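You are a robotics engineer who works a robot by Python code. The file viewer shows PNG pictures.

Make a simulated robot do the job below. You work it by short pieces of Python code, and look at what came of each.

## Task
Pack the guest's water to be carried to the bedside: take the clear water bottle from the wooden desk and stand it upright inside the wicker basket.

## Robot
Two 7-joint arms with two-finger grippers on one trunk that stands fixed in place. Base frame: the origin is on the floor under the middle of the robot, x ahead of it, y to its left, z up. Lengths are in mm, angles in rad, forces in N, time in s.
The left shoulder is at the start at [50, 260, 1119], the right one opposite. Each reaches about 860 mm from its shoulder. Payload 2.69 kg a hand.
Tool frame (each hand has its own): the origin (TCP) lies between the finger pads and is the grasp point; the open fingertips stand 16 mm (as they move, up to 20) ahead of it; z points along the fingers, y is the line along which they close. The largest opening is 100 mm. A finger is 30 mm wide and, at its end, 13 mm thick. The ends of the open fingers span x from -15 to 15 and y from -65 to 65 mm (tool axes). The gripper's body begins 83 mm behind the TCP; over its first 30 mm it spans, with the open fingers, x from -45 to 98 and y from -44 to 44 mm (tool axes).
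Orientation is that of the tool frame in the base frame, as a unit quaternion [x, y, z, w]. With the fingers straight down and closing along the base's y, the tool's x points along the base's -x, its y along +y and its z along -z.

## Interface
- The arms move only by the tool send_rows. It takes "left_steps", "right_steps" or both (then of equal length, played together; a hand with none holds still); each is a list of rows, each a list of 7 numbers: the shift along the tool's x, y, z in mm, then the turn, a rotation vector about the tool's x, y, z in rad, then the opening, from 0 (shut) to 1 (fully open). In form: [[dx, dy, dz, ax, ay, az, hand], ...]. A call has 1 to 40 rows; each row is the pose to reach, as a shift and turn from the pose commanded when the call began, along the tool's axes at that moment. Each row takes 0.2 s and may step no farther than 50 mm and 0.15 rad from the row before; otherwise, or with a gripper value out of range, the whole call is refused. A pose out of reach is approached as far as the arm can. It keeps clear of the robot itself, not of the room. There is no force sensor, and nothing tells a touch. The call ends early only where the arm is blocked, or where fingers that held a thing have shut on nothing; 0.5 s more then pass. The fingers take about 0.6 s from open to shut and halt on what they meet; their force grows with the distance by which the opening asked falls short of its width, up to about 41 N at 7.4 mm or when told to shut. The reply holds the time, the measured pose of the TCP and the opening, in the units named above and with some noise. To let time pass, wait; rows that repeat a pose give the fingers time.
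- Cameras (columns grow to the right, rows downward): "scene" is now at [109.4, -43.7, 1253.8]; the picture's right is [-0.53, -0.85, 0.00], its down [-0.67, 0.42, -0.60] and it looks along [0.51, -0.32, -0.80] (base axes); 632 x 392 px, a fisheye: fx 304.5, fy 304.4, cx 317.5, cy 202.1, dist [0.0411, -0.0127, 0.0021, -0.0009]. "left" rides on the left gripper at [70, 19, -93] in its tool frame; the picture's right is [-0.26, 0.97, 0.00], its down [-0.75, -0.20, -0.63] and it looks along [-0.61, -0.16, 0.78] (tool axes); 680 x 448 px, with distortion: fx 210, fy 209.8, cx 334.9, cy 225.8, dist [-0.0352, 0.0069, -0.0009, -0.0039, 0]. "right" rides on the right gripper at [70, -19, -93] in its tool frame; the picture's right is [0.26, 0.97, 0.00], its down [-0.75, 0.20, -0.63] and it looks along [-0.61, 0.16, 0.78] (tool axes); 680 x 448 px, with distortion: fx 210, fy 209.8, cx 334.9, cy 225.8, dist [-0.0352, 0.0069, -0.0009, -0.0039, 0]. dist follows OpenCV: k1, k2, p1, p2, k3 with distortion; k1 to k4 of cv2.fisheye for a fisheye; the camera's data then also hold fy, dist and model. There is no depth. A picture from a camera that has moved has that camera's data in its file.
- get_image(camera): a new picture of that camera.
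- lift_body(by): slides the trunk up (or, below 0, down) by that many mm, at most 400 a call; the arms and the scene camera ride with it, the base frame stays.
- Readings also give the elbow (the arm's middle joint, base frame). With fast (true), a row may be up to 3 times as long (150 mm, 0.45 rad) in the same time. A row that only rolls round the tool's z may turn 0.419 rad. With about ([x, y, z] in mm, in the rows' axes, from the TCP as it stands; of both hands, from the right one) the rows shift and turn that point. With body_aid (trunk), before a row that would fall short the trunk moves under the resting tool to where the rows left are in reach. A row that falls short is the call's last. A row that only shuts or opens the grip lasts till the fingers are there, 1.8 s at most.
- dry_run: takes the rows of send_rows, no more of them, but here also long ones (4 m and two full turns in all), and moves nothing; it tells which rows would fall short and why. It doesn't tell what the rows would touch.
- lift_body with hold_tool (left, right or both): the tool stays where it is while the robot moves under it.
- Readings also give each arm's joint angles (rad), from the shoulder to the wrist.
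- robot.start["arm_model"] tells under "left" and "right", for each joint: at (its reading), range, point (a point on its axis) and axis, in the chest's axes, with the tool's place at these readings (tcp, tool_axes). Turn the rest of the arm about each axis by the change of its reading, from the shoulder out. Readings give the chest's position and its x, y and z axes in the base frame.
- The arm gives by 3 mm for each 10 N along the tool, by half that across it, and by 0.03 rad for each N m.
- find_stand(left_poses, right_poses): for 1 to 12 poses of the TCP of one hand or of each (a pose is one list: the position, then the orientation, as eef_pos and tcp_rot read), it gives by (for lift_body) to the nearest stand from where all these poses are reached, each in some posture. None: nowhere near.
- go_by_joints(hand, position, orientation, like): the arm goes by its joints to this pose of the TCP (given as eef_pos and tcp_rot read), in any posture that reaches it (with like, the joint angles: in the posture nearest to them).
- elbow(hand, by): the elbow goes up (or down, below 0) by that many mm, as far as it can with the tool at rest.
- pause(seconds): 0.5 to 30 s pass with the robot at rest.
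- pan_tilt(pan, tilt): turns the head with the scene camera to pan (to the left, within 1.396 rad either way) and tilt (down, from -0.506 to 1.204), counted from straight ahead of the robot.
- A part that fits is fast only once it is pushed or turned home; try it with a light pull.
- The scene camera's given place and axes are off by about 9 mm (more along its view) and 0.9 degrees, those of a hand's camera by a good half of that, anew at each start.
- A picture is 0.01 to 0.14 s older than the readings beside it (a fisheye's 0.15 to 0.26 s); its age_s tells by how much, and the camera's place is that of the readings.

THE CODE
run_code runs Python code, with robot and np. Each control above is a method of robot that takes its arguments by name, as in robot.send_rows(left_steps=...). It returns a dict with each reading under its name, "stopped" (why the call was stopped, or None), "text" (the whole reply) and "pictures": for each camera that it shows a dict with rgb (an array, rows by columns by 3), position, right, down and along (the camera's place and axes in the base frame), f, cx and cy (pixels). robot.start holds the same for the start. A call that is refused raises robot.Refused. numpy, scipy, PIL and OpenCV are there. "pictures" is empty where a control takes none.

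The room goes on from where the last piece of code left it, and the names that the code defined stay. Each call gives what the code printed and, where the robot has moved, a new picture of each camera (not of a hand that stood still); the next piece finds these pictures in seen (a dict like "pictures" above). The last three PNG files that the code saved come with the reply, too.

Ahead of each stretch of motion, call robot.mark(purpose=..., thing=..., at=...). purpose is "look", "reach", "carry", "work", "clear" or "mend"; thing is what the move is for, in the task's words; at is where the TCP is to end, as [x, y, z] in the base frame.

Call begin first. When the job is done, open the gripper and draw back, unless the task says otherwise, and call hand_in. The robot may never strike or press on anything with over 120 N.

Request:
begin()

```text
The code runs in /workdir/runs/start0.
clock: 0.0
left_eef_pos: [438.5, -81.2, 995.8]
left_tcp_rot: [-0.001, 1.0, 0.0, 0.0]
left_width: 99.9
left_joint angles: [1.834, -0.024, -1.637, 1.4, -1.299, 1.546, -1.728]
left_elbow: [366.5, 231.3, 1203.9]
right_eef_pos: [205.5, -730.7, 1010.1]
right_tcp_rot: [-0.001, 1.0, 0.001, 0.0]
right_width: 99.9
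right_joint angles: [1.993, 0.473, 1.504, 1.489, 1.187, 1.475, 1.185]
right_elbow: [306.8, -431.5, 1238.2]
trunk travel left (down, up): [-177.0, 145.0]
chest position: [0.8, 0.3, 1119.8]
chest axes: [[1.0, 0.0004, 0.0], [-0.0004, 1.0, 0.0], [0.0, 0.0, 1.0]]
head pan, tilt: [-0.562, 0.922]
at 0 s; pictures: scene, right, left
```

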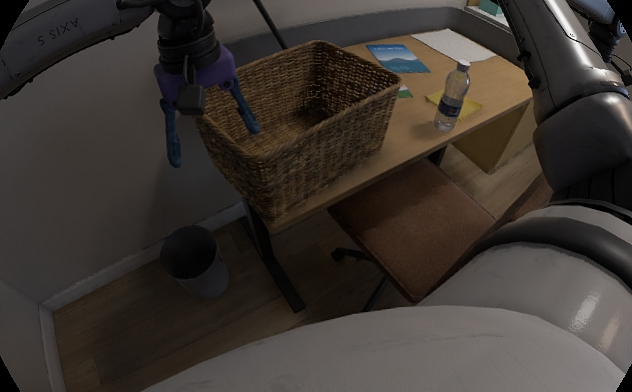

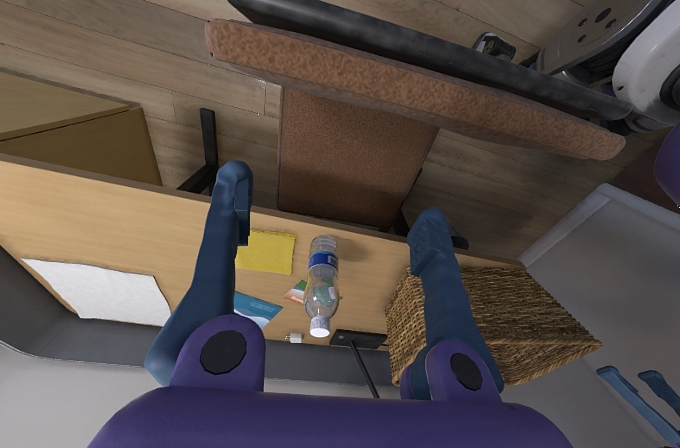

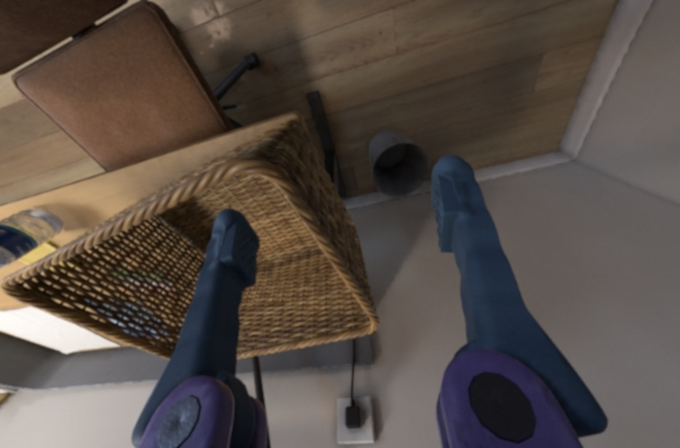

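```python
from PIL import Image
import cv2
S=robot.start
print(S.keys())
for k,v in S['pictures'].items():
    print(k,{a:b for a,b in v.items() if a!='rgb'})
    Image.fromarray(v['rgb']).resize((v['rgb'].shape[1]*2,v['rgb'].shape[0]*2),Image.LANCZOS).save(f's_{k}.png')
print(S['arm_model'])
```

```text
dict_keys(['stopped', 'text', 'clock', 'left_eef_pos', 'left_tcp_rot', 'left_width', 'left_joint angles', 'left_elbow', 'right_eef_pos', 'right_tcp_rot', 'right_width', 'right_joint angles', 'right_elbow', 'trunk travel left (down, up)', 'chest position', 'chest axes', 'head pan, tilt', 'pictures', 'arm_model'])
scene {'position': array([ 109.4,  -43.7, 1253.8]), 'right': array([-0.5326, -0.8464,  0.    ]), 'down': array([-0.6742,  0.4242, -0.6045]), 'along': array([ 0.5117, -0.322 , -0.7966]), 'f': 304.5, 'cx': 317.5, 'cy': 202.1, 'fy': 304.4, 'dist': array([ 0.0411, -0.0127,  0.0021, -0.0009]), 'model': 'fisheye', 'age_s': 0.225}
right {'position': array([ 137.9, -750. , 1102.3]), 'right': array([-2.588e-01,  9.659e-01, -9.000e-04]), 'down': array([0.7508, 0.2017, 0.6291]), 'along': array([ 0.6078,  0.162 , -0.7774]), 'f': 210.0, 'cx': 334.9, 'cy': 225.8, 'fy': 209.8, 'dist': array([-0.0352,  0.0069, -0.0009, -0.0039,  0.    ]), 'model': 'radial', 'age_s': 0.034}
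left {'position': array([ 367.5,  -63.1, 1088.5]), 'right': array([ 2.560e-01,  9.667e-01, -3.000e-04]), 'down': array([ 0.7521, -0.199 ,  0.6283]), 'along': array([ 0.6073, -0.1611, -0.7779]), 'f': 210.0, 'cx': 334.9, 'cy': 225.8, 'fy': 209.8, 'dist': array([-0.0352,  0.0069, -0.0009, -0.0039,  0.    ]), 'model': 'radial', 'age_s': 0.041}
{'left': {'at': [1.83382, -0.02496, -1.63694, 1.40028, -1.2987, 1.54566, -1.7277], 'range': [[-1.15192, 2.96706], [-0.40143, 2.56563], [-2.56563, 2.56563], [0.03491, 2.51327], [-2.86234, 2.86234], [-2.00713, 2.00713], [-3.00197, 3.00197]], 'point': [[50.0, 191.4, 0.0], [50.0, 260.0, 0.0], [145.6, 257.5, 25.7], [368.4, 231.8, 84.4], [403.5, 133.6, 87.2], [437.7, -81.3, 81.7], [437.7, -81.3, 26.7]], 'axis': [[0.0, -1.0, 0.0], [-0.2601, 0.0, 0.9656], [-0.9653, 0.025, -0.26], [0.2611, 0.0661, -0.963], [-0.157, 0.9873, 0.0252], [0.9876, 0.1571, -0.0006], [0.0006, 0.0, 1.0]], 'slides': [False, False, False, False, False, False, False], 'tcp': [437.6, -81.2, -123.3], 'tool_axes': [[-1.0, -0.0008, 0.0006], [-0.0008, 1.0, 0.0], [-0.0006, 0.0, -1.0]]}, 'right': {'at': [1.99264, 0.47333, 1.5043, 1.48789, 1.18665, 1.47515, 1.18525], 'range': [[-1.15192, 2.96706], [-0.40143, 2.56563], [-2.56563, 2.56563], [0.03491, 2.51327], [-2.86234, 2.86234], [-2.00713, 2.00713], [-3.00197, 3.00197]], 'point': [[50.0, -191.4, 0.0], [50.0, -260.0, 0.0], [130.4, -305.1, 36.1], [309.1, -428.2, 117.8], [287.8, -530.3, 115.5], [206.6, -731.1, 94.8], [206.6, -731.1, 39.8]], 'axis': [[0.0, -1.0, 0.0], [0.4095, 0.0, -0.9123], [0.812, -0.4558, 0.3645], [0.3809, -0.0591, -0.9227], [-0.3734, -0.9228, -0.095], [0.927, -0.3751, 0.0005], [0.0003, -0.0006, -1.0]], 'slides': [False, False, False, False, False, False, False], 'tcp': [206.6, -731.2, -110.2], 'tool_axes': [[-1.0,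 -0.001, -0.0003], [-0.001, 1.0, -0.0006], [0.0003, -0.0006, -1.0]]}}
at 0 s; pictures: s_scene.png, s_right.png, s_left.png
```

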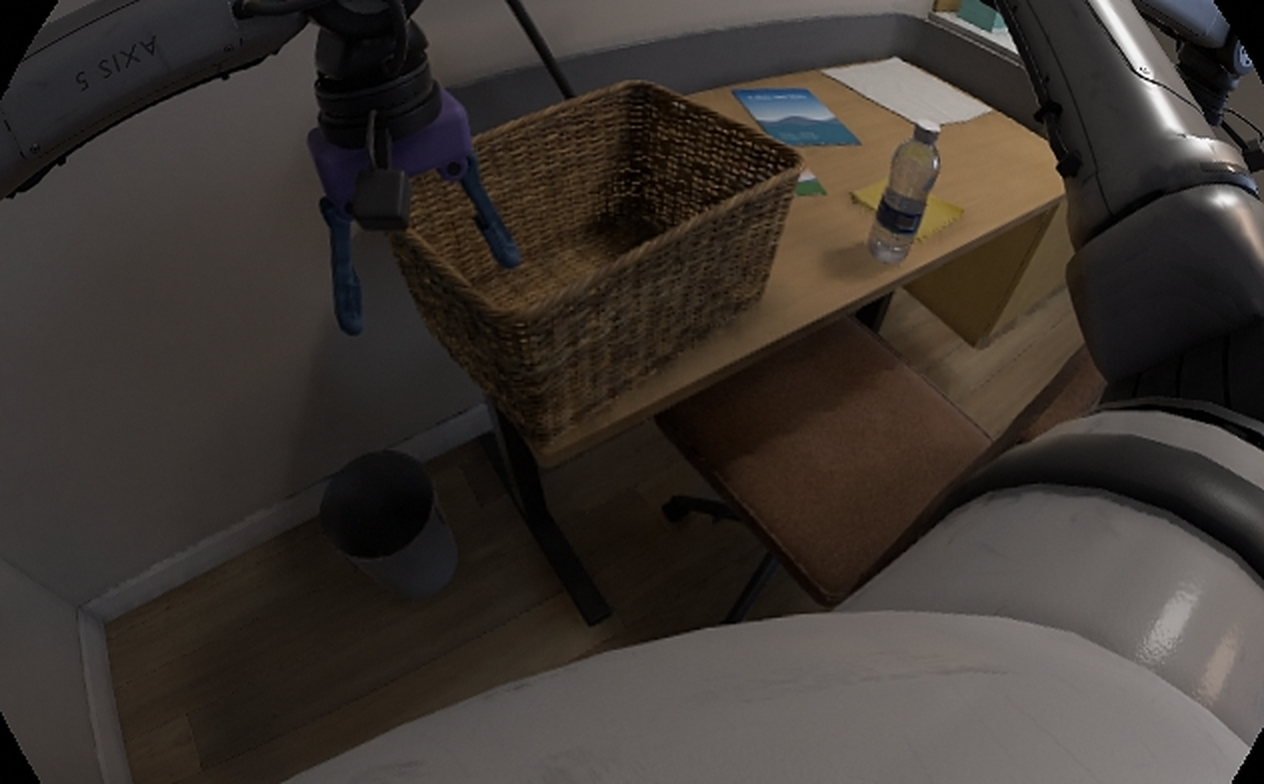

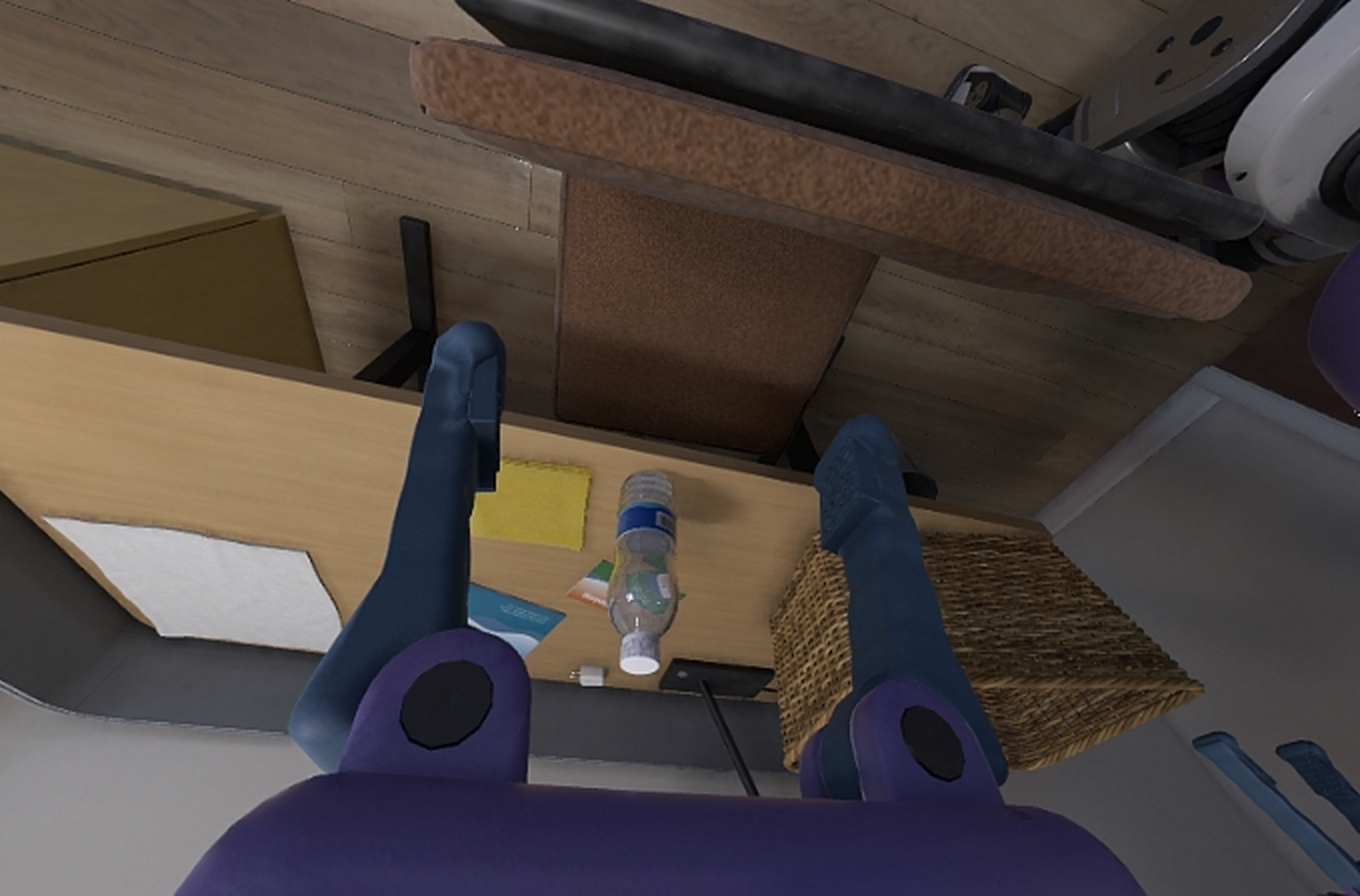

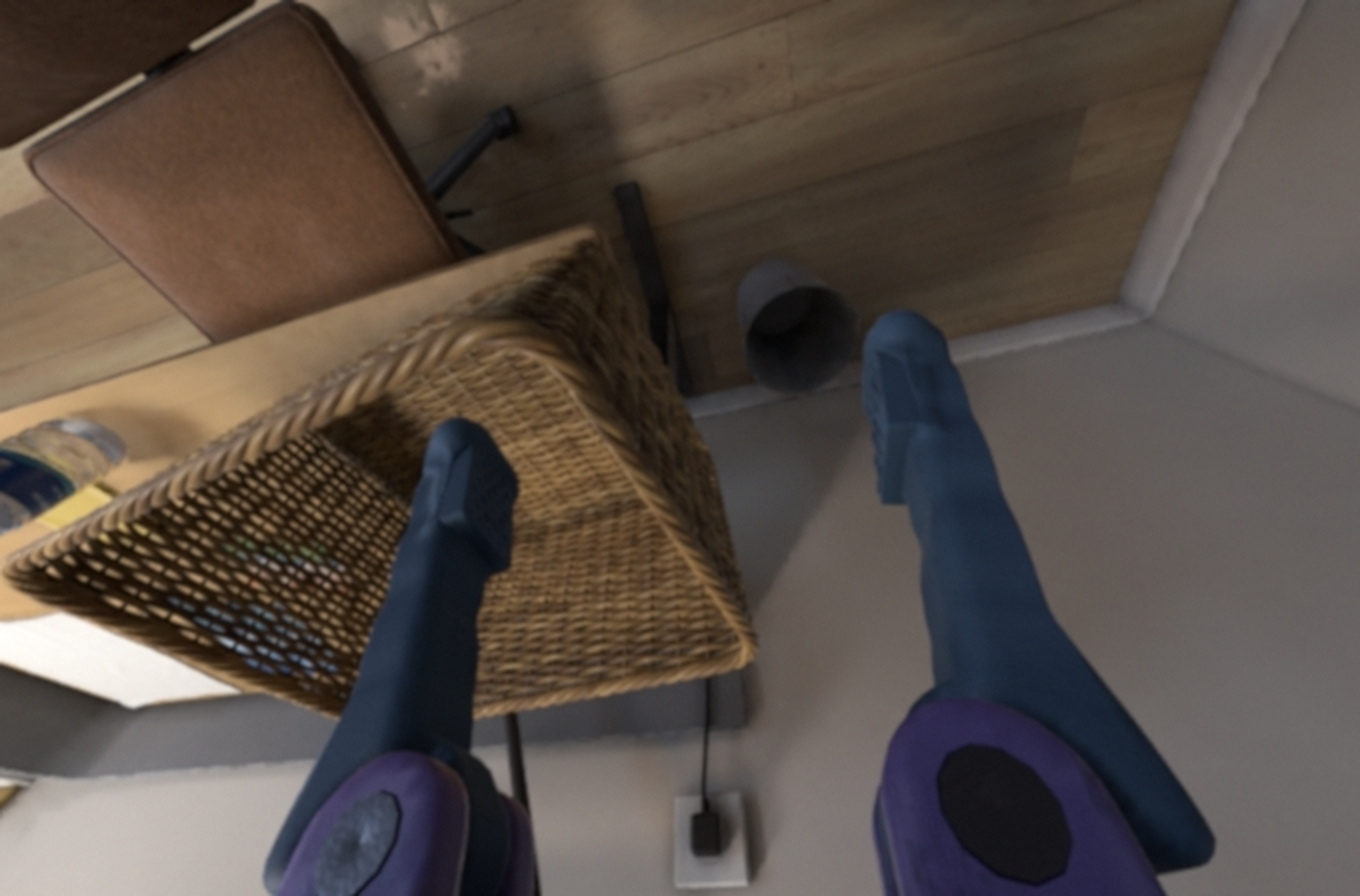

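```python
from scipy.spatial.transform import Rotation as Rot
def Kof(c): return np.array([[c['f'],0,c['cx']],[0,c.get('fy',c['f']),c['cy']],[0,0,1.]])
def Rof(c): return np.array([c['right'],c['down'],c['along']]).T
def ray(c,u,v):
    p=np.array([[[u,v]]],float)
    if c['model']=='fisheye':
        n=cv2.fisheye.undistortPoints(p,Kof(c),np.array(c['dist'],float))[0,0]
    else:
        n=cv2.undistortPointsIter(p,Kof(c),np.array(c['dist'],float),None,None,(3,100,1e-9))[0,0]
    d=Rof(c)@np.array([n[0],n[1],1.]); return np.array(c['position'],float),d/np.linalg.norm(d)
def proj(c,P):
    P=np.atleast_2d(np.array(P,float)); q=(P-c['position'])@Rof(c)
    if c['model']=='fisheye':
        r=cv2.fisheye.projectPoints(q[None],np.zeros(3),np.zeros(3),Kof(c),np.array(c['dist'],float))[0][0]
    else:
        r=cv2.projectPoints(q,np.zeros(3),np.zeros(3),Kof(c),np.array(c['dist'],float))[0][:,0]
    return r
def tri(obs):
    A=np.zeros((3,3));b=np.zeros(3);rs=[ray(*o) for o in obs]
    for o,d in rs:
        M=np.eye(3)-np.outer(d,d);A+=M;b+=M@o
    P=np.linalg.solve(A,b)
    return P.round(1),[round(float(np.linalg.norm(np.cross(P-o,d))),1) for o,d in rs]
def onz(c,u,v,z):
    o,d=ray(c,u,v);return (o+d*(z-o[2])/d[2]).round(1)
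def crop(c,box,s,name,gain=1.0):
    im=Image.fromarray(np.clip((c['rgb']/255.)**(1/gain)*255,0,255).astype(np.uint8)).crop(box);im.resize((im.width*s,im.height*s),Image.BICUBIC).save(name)
P0=S['pictures'];sc,rc,lc=P0['scene'],P0['right'],P0['left']
crop(sc,(400,40,500,150),8,'a.png',1.4)
crop(rc,(270,225,380,345),8,'b.png',1.2)
crop(sc,(180,25,420,245),5,'c.png',1.6)
```

```text
at 0 s; pictures: a.png, b.png, c.png
```

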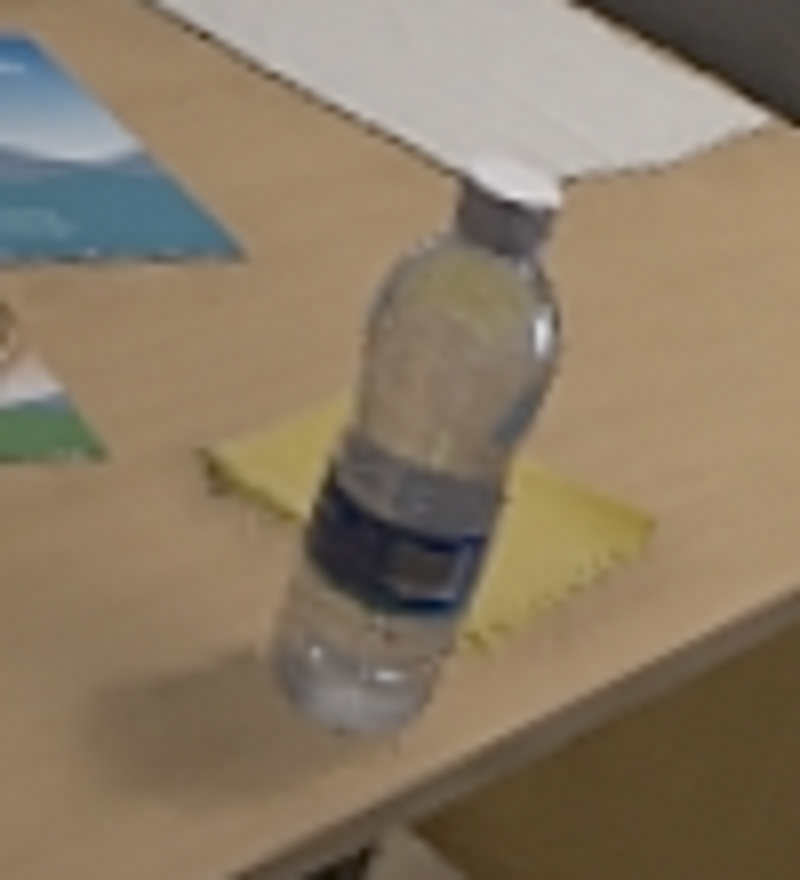

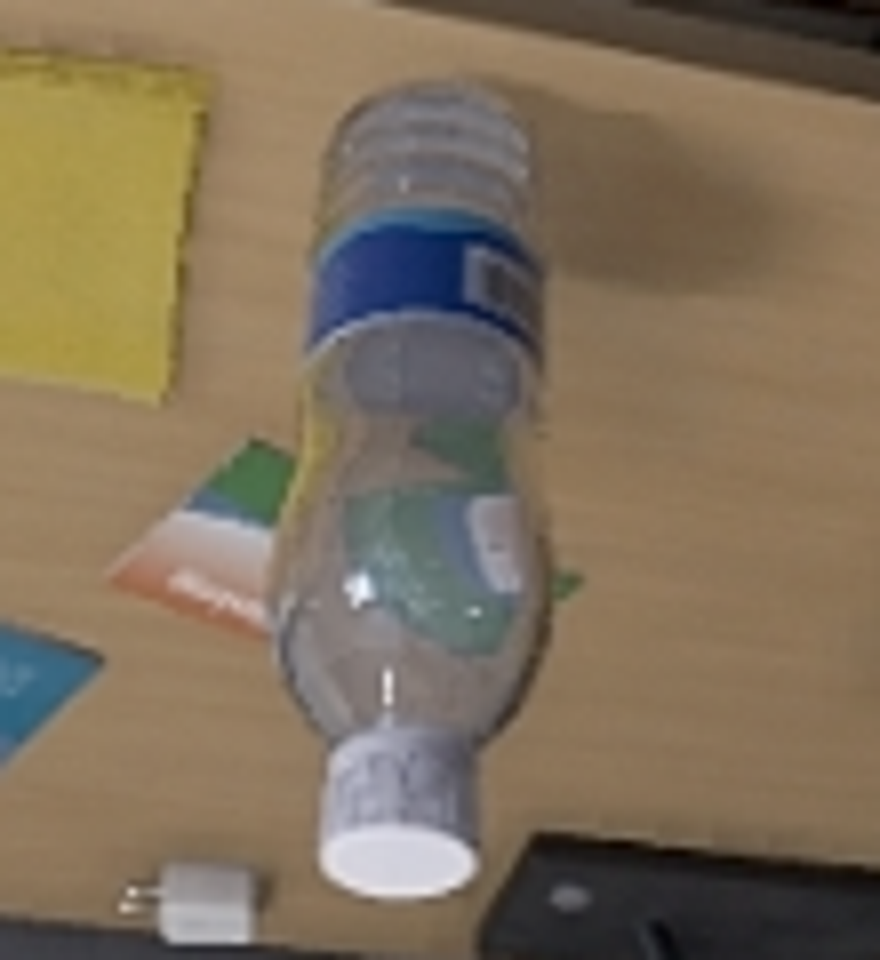

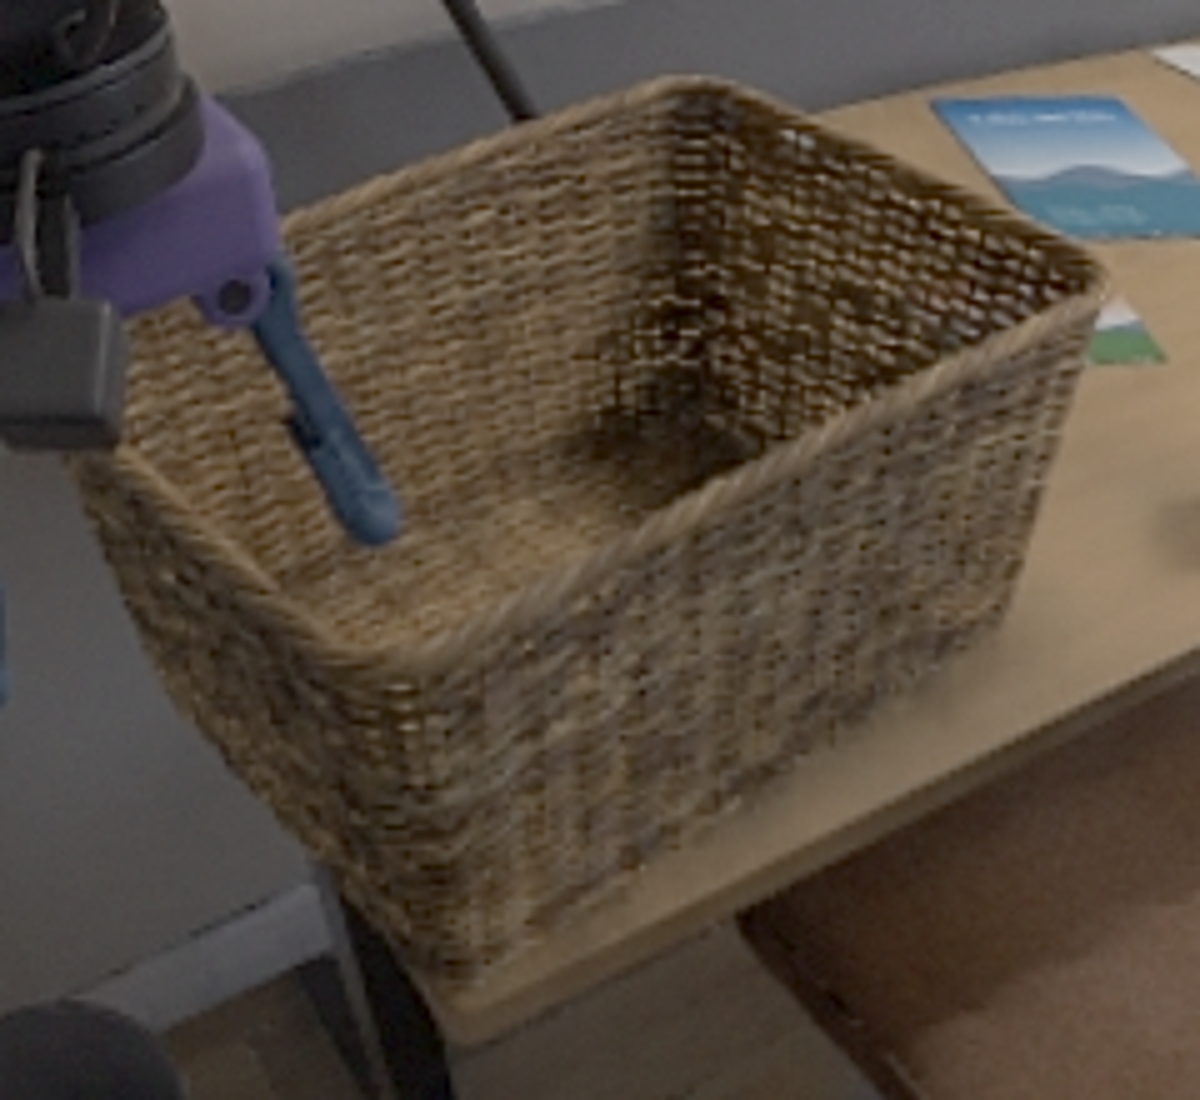

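```python
def cp(x,y,box,s): return (box[0]+(x+.5)/s-.5, box[1]+(y+.5)/s-.5)
A=lambda x,y:(sc,*cp(x,y,(400,40),8))
B=lambda x,y:(rc,*cp(x,y,(270,225),8))
C=lambda x,y:(sc,*cp(x,y,(180,25),5))
S2=lambda x,y:(sc,*cp(x,y,(0,0),2));R2=lambda x,y:(rc,*cp(x,y,(0,0),2));L2=lambda x,y:(lc,*cp(x,y,(0,0),2))
print('cap',tri([A(515,182),B(398,860)]))
print('yellow far left',tri([A(200,452),B(163,404)]))
print('yellow near left?',tri([A(450,660),B(210,75)]))
print('green corner',tri([A(108,458),B(253,438)]))
print('bottle bottom',tri([A(355,675),B(432,135)]))
print('desk corner',tri([C(457,1015),R2(1042,525),L2(596,229)]))
print('rim near left',tri([C(390,665),R2(1200,687),L2(500,330)]))
print('rim near right',tri([C(1100,280),L2(10,572)]))
print('rim far right',tri([C(690,82),R2(790,768)]))
print('rim far left',tri([R2(1030,768),L2(750,655)]))
crop(lc,(0,90,400,380),3,'a.png',1.3)
crop(rc,(370,240,620,400),5,'b.png',1.4)
```

```text
cap (array([ 471.5, -686.2,  952.6]), [0.5, 0.5])
yellow far left (array([ 603.9, -748.6,  753.5]), [0.2, 0.2])
yellow near left? (array([ 471.9, -755. ,  738.2]), [2.0, 2.0])
green corner (array([ 622.5, -716.4,  748. ]), [0.6, 0.6])
bottle bottom (array([ 469.6, -690.1,  752.3]), [5.1, 5.1])
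desk corner (array([ 425.2, -137.6,  733.3]), [11.7, 5.9, 7.3])
rim near left (array([ 412.6, -136.2,  948.1]), [5.4, 2.8, 3.5])
rim near right (array([ 458.7, -449. ,  961.8]), [1.3, 1.3])
rim far right (array([ 725.2, -431.5,  948.1]), [0.1, 0.1])
rim far left (array([677.4, -84.8, 945.7]), [0.5, 0.5])
at 0 s; pictures: a.png, b.png
```

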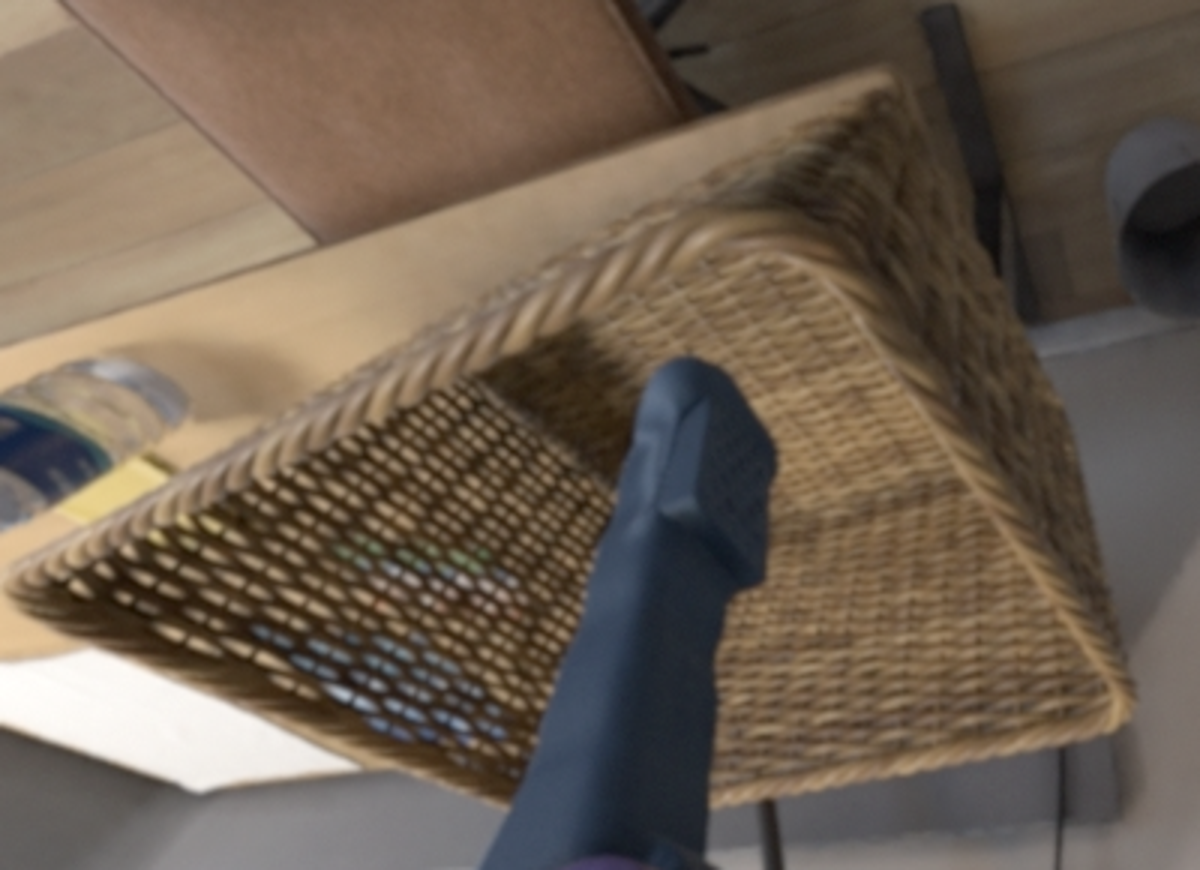

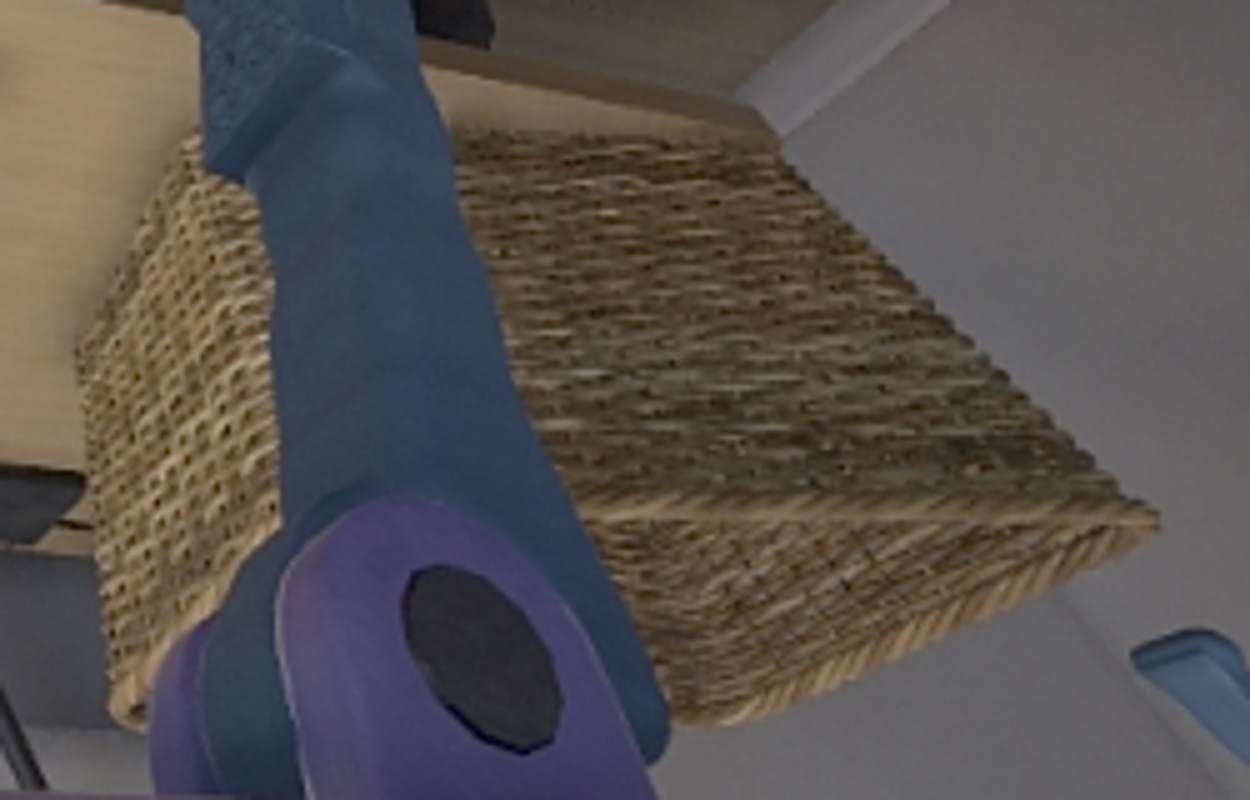

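```python
def plane(o1,o2):
    o,d1=ray(*o1);_,d2=ray(*o2);n=np.cross(d1,d2);n/=np.linalg.norm(n);return n,n@o
pls=[plane(S2(570,95),S2(513,0)),plane(R2(703,683),R2(752,795)),plane(L2(512,718),L2(521,800))]
for z in (760,900,1000,1100,1200):
    M=np.array([p[0][:2] for p in pls]);b=np.array([p[1]-p[0][2]*z for p in pls])
    x=np.linalg.lstsq(M,b,rcond=None)[0];print(z,x.round(),(M@x-b).round(1), proj(sc,[*x,z]).round(),proj(rc,[*x,z]).round(),proj(lc,[*x,z]).round())
# bottle profile from right cam
ax=np.array([471,-687.])
def rad(o):
    p,d=ray(*o);t=((ax-p[:2])@d[:2])/(d[:2]@d[:2]);q=p+t*d
    return round(float(np.cross(d[:2]/np.linalg.norm(d[:2]),q[:2]-ax)),1),round(q[2],1)
for l,r in [((319,858),(479,862)),((328,765),(474,765)),((288,700),(520,700)),((273,630),(552,610)),((285,520),(545,520)),((303,420),(540,420)),((309,330),(543,330)),((320,170),(535,170))]:
    print(rad(B(*l)),rad(B(*r)))
crop(sc,(145,50,275,175),8,'a.png',1.8)
crop(rc,(585,350,680,448),8,'b.png',1.5)
```

```text
760 [ 920. -481.] [ 1.1 -0.3 -0.9] [[299.  71.]] [[350. 338.]] [[252. 318.]]
900 [ 920. -418.] [ 1.6 -0.4 -1.3] [[279.  36.]] [[370. 383.]] [[257. 366.]]
1000 [ 921. -374.] [ 1.9 -0.5 -1.6] [[262.   8.]] [[387. 423.]] [[263. 415.]]
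1100 [ 921. -329.] [ 2.3 -0.6 -1.9] [[243. -24.]] [[408. 472.]] [[270. 485.]]
1200 [ 921. -285.] [ 2.6 -0.6 -2.2] [[221. -58.]] [[436. 536.]] [[281. 600.]]
(-14.7, np.float64(952.7)) (16.9, np.float64(952.5))
(-14.7, np.float64(933.7)) (15.4, np.float64(932.6))
(-24.3, np.float64(920.4)) (24.8, np.float64(918.5))
(-29.3, np.float64(904.9)) (31.8, np.float64(897.6))
(-29.7, np.float64(877.1)) (30.4, np.float64(874.2))
(-28.5, np.float64(848.6)) (29.4, np.float64(845.5))
(-29.8, np.float64(820.7)) (30.4, np.float64(817.0))
(-32.5, np.float64(763.1)) (28.5, np.float64(757.7))
at 0 s; pictures: a.png, b.png
```

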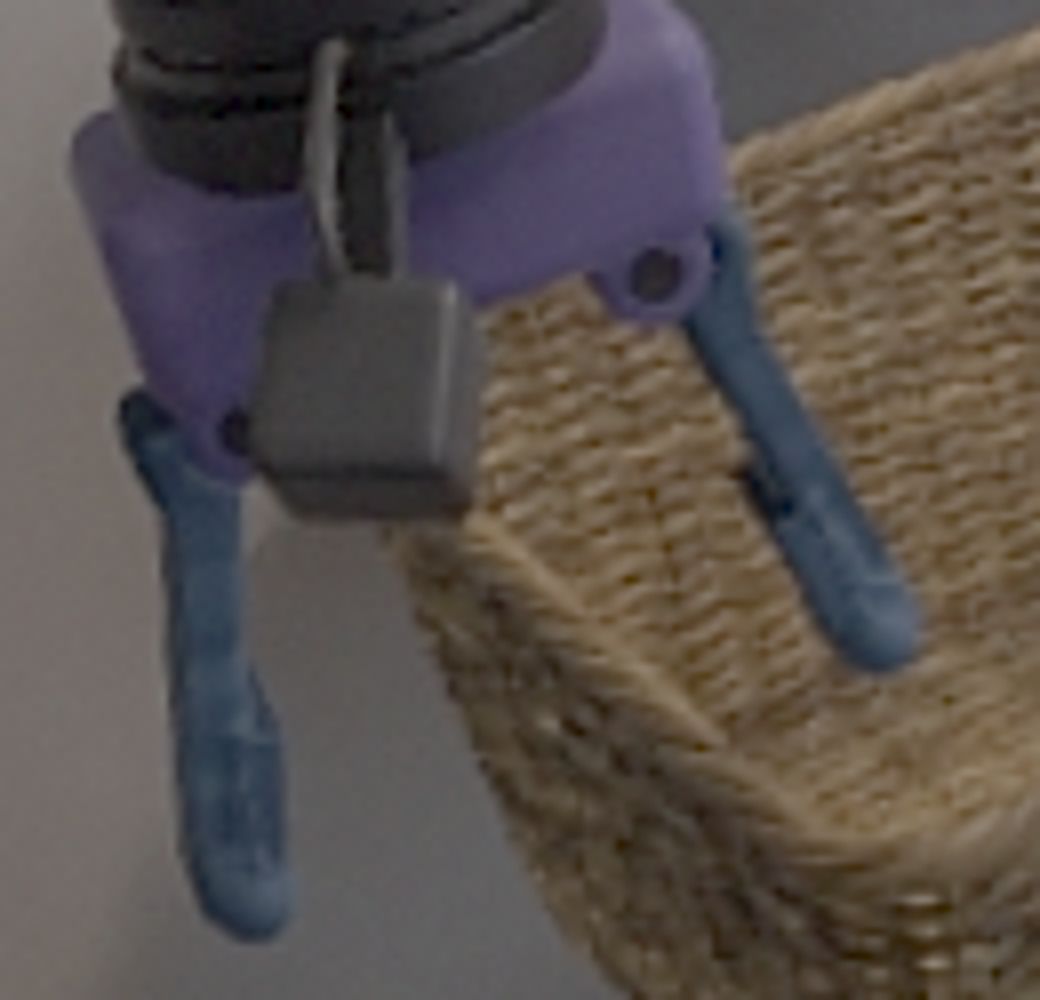

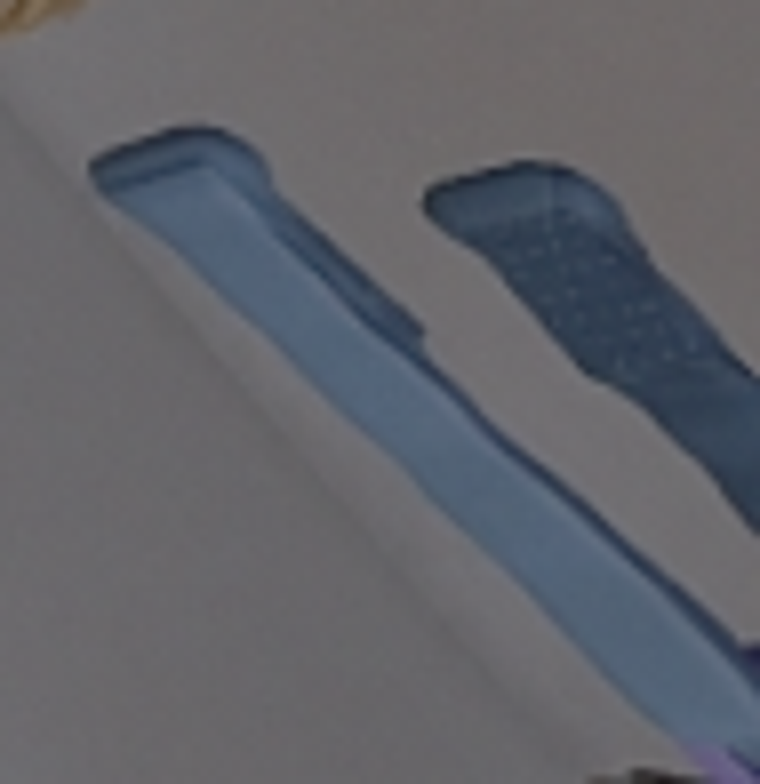

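```python
crop(rc,(130,145,290,400),4,'a.png',1.8)
crop(lc,(410,140,620,448),3,'b.png',1.8)
def tool(c,side,P):
    R=Rot.from_quat(S[side+'_tcp_rot']).as_matrix();return (np.array(P)-S[side+'_eef_pos'])@R
def ontoolx(side,o,x):
    R=Rot.from_quat(S[side+'_tcp_rot']).as_matrix()
    p,d=ray(*o);p=(p-S[side+'_eef_pos'])@R;d=d@R
    return (p+d*(x-p[0])/d[0]).round(1)
for n,o in [('pad top',R2(497,422)),('pad low',R2(503,362)),('tip',R2(475,335)),('pivot',R2(447,703))]:
    print(n,ontoolx('right',o,15),ontoolx('right',o,10))
print(ontoolx('right',R2(495,490),-15),ontoolx('right',R2(495,490),-10))
for n,o in [('pad top',R2(882,505)),('pad low',R2(848,440)),('pivot',R2(932,742))]:
    print(n,ontoolx('right',o,15),ontoolx('right',o,10))
print(ontoolx('right',R2(822,546),-15),ontoolx('right',R2(815,480),-15))
print('tri pivot',tool(lc,'left',tri([(sc,*cp(655,275,(145,50),8)),L2(356,843)])[0]))
print('tri tip',tool(lc,'left',tri([(sc,*cp(885,650,(145,50),8)),L2(458,425)])[0]))
print('tri tip',tool(lc,'left',tri([(sc,*cp(250,915,(145,50),8)),L2(905,320)])[0]))
```

```text
pad top [ 15.  -39.3 -26.7] [ 10.  -41.2 -20.5]
pad low [ 15.  -44.8  -4.8] [ 10.  -47.3   3.5]
tip [ 15.  -54.4   4.7] [ 10.  -57.8  13.9]
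pivot [ 15.  -29.4 -75. ] [ 10.  -30.4 -73.4]
[-15.  -42.9 -16.4] [-10.  -41.4 -21. ]
pad top [ 15.   43.5 -28. ] [ 10.   49.4 -21.9]
pad low [15.  43.7 -4.2] [10.  49.6  4.2]
pivot [ 15.   31.  -74.5] [ 10.   35.8 -72.8]
[-15.   48.4 -15.3] [-15.   54.8  14.7]
tri pivot [ 17.07016593 -35.06592983 -83.5       ]
tri tip [ 20.31535948 -57.65948464   0.4       ]
tri tip [ 30.29273931  53.66069274 -13.3       ]
at 0 s; pictures: a.png, b.png
```

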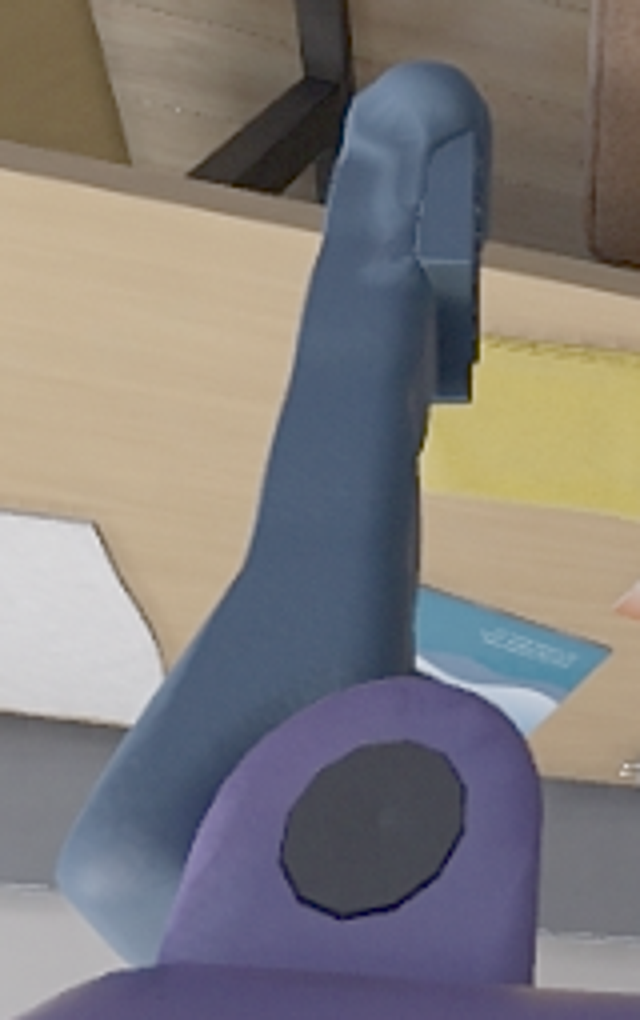

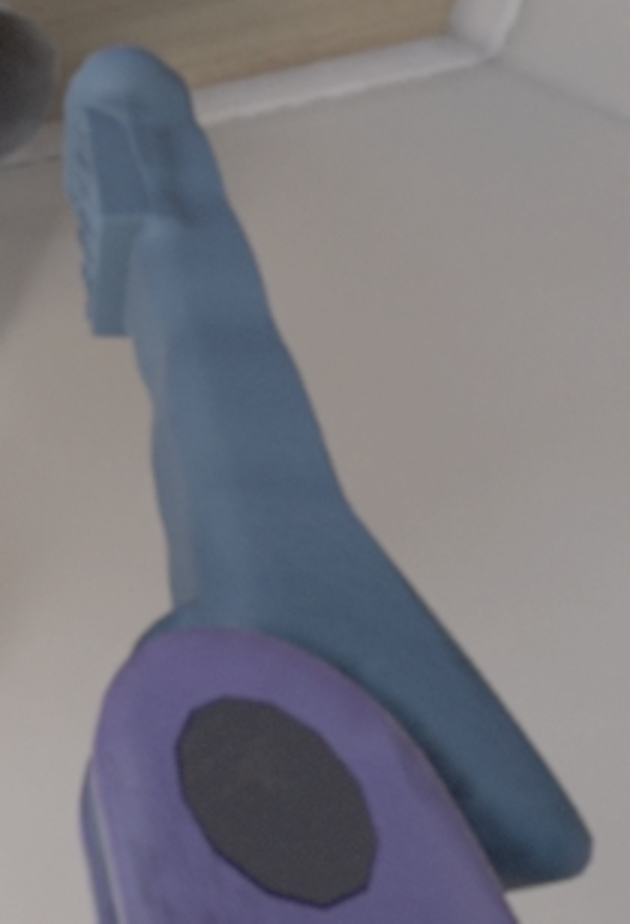

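```python
Rd=Rot.from_quat([0,1,0,0])
cmd={'p':np.array(S['right_eef_pos'],float),'R':Rot.from_quat(S['right_tcp_rot'])}
def rows_for(ps,gs,Rs=None):
    out=[]
    for i,(p,g) in enumerate(zip(ps,gs)):
        R=cmd['R'] if Rs is None else Rs[i]
        out.append([*map(float,cmd['R'].inv().apply(np.array(p)-cmd['p'])),*map(float,(cmd['R'].inv()*R).as_rotvec()),float(g)])
    return out
W=[(471,-686,1000),(471,-686,888),(475,-680,1050),(490,-600,1135),(565,-300,1135),(568,-295,895),(568,-295,1050)]
r=robot.dry_run(right_steps=rows_for(W,[1]*len(W)));print(r['text'])
print(robot.find_stand(right_poses=[[*w,0,1,0,0] for w in W])['text'])
```

```text
every row is in reach
by: 100.0
at 0 s; pictures: scene
```

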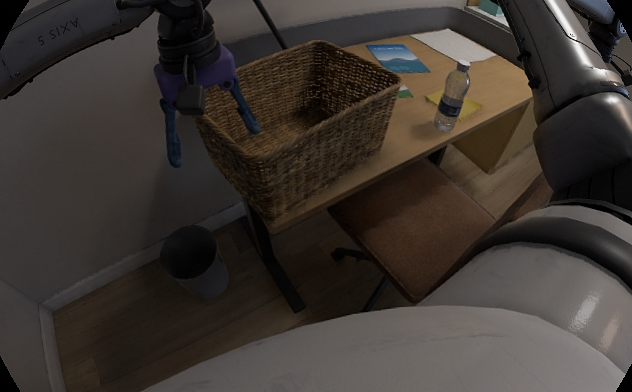

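```python
from scipy.spatial.transform import Slerp
def ease(n): 
    t=np.arange(1,n+1)/n; return t*t*(3-2*t)
def send(ps,gs,Rs=None):
    r=robot.send_rows(right_steps=rows_for(ps,gs,Rs))
    cmd['p']=np.array(ps[-1],float)
    if Rs is not None: cmd['R']=Rs[-1]
    print(r['text']);return r
def line(p,n,g,R=None):
    s=ease(n);ps=[cmd['p']+(np.array(p)-cmd['p'])*k for k in s]
    Rs=None
    if R is not None:
        rv=(cmd['R'].inv()*R).as_rotvec();Rs=[cmd['R']*Rot.from_rotvec(rv*k) for k in s]
    gs=g if hasattr(g,'__len__') else [g]*n
    return send(ps,gs,Rs)
robot.mark(purpose='reach',thing='clear water bottle',at=[471,-686,888])
r=line([470,-686,992],10,1.0,Rd)
```

```text
clock: 2.4
left_eef_pos: [438.6, -81.1, 995.8]
left_tcp_rot: [-0.001, 1.0, 0.0, 0.0]
left_width: 99.9
left_joint angles: [1.834, -0.024, -1.637, 1.401, -1.299, 1.546, -1.728]
left_elbow: [366.5, 231.3, 1203.9]
right_eef_pos: [471.7, -686.9, 990.8]
right_tcp_rot: [-0.001, 1.0, 0.001, -0.001]
right_width: 99.9
right_joint angles: [1.803, 0.347, 1.66, 0.892, 1.295, 1.58, 1.911]
right_elbow: [346.0, -393.7, 1187.1]
right joints allow a turn about the tool's z of: [1.047, -5.061]
trunk travel left (down, up): [-177.0, 145.0]
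chest position: [0.8, 0.3, 1119.8]
chest axes: [[1.0, 0.0, 0.0], [0.0, 1.0, -0.0001], [0.0, 0.0001, 1.0]]
head pan, tilt: [-0.562, 0.922]
at 2 s; pictures: scene, right
```

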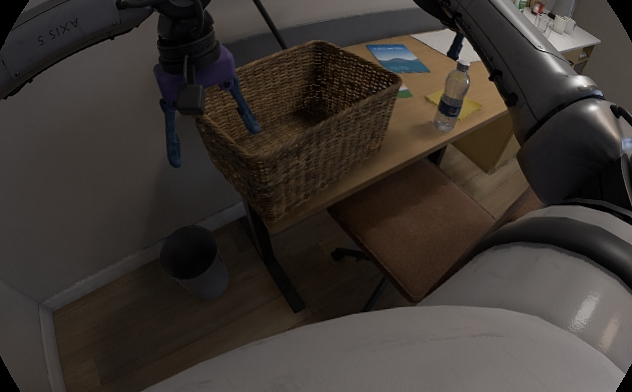

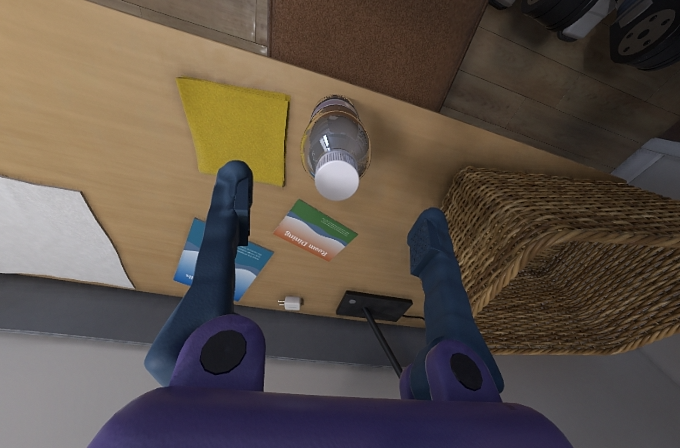

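```python
r1=seen['right'];s1=seen['scene']
print({a:b for a,b in r1.items() if a!='rgb'})
im=r1['rgb'].astype(int);m=(im.min(2)>175)&(im[...,2]>=im[...,1]);m[:150]=0;m[205:]=0;m[:,:310]=0;m[:,365:]=0
m=cv2.morphologyEx(m.astype(np.uint8),cv2.MORPH_OPEN,np.ones((5,5),np.uint8))
cs,_=cv2.findContours(m,cv2.RETR_EXTERNAL,cv2.CHAIN_APPROX_NONE);c=max(cs,key=len);e=cv2.fitEllipse(c);print(e)
print('cap',tri([B(398,860),(r1,*e[0])]),tri([A(515,182),B(398,860),(r1,*e[0])]))
pts=np.array([onz(r1,*p[0],953) for p in c]);print(pts.min(0),pts.max(0))
print('green',tri([B(253,438),(r1,299,199)]),tri([A(108,458),B(253,438),(r1,299,199)]))
print('yellow',tri([B(163,404),(r1,284,186)]),tri([B(210,75),(r1,289.5,94)]))
crop(r1,(265,80,385,215),8,'a.png',1.0)
crop(r1,(420,150,680,370),5,'b.png',1.4)
```

```text
{'position': array([ 402. , -704. , 1085.2]), 'right': array([-2.588e-01,  9.659e-01,  5.000e-04]), 'down': array([0.7512, 0.201 , 0.6286]), 'along': array([ 0.6071,  0.163 , -0.7776]), 'f': 210.0, 'cx': 334.9, 'cy': 225.8, 'fy': 209.8, 'dist': array([-0.0352,  0.0069, -0.0009, -0.0039,  0.    ]), 'model': 'radial', 'age_s': 0.046}
((338.7090148925781, 173.13613891601562), (23.102052688598633, 42.76228332519531), 106.05709838867188)
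cap (array([ 458.4, -687.4,  957.9]), [1.1, 1.1]) (array([ 466.1, -685.3,  953.1]), [4.6, 2.1, 5.3])
[ 451.5 -700.   953. ] [ 468.6 -670.8  953. ]
green (array([ 619.8, -715.7,  749. ]), [0.8, 0.8]) (array([ 621.1, -715.6,  748.6]), [1.2, 0.9, 1.2])
yellow (array([ 593.9, -746.1,  759.9]), [2.6, 2.6]) (array([ 454.5, -753.8,  754.1]), [0.8, 0.8])
at 2 s; pictures: a.png, b.png
```

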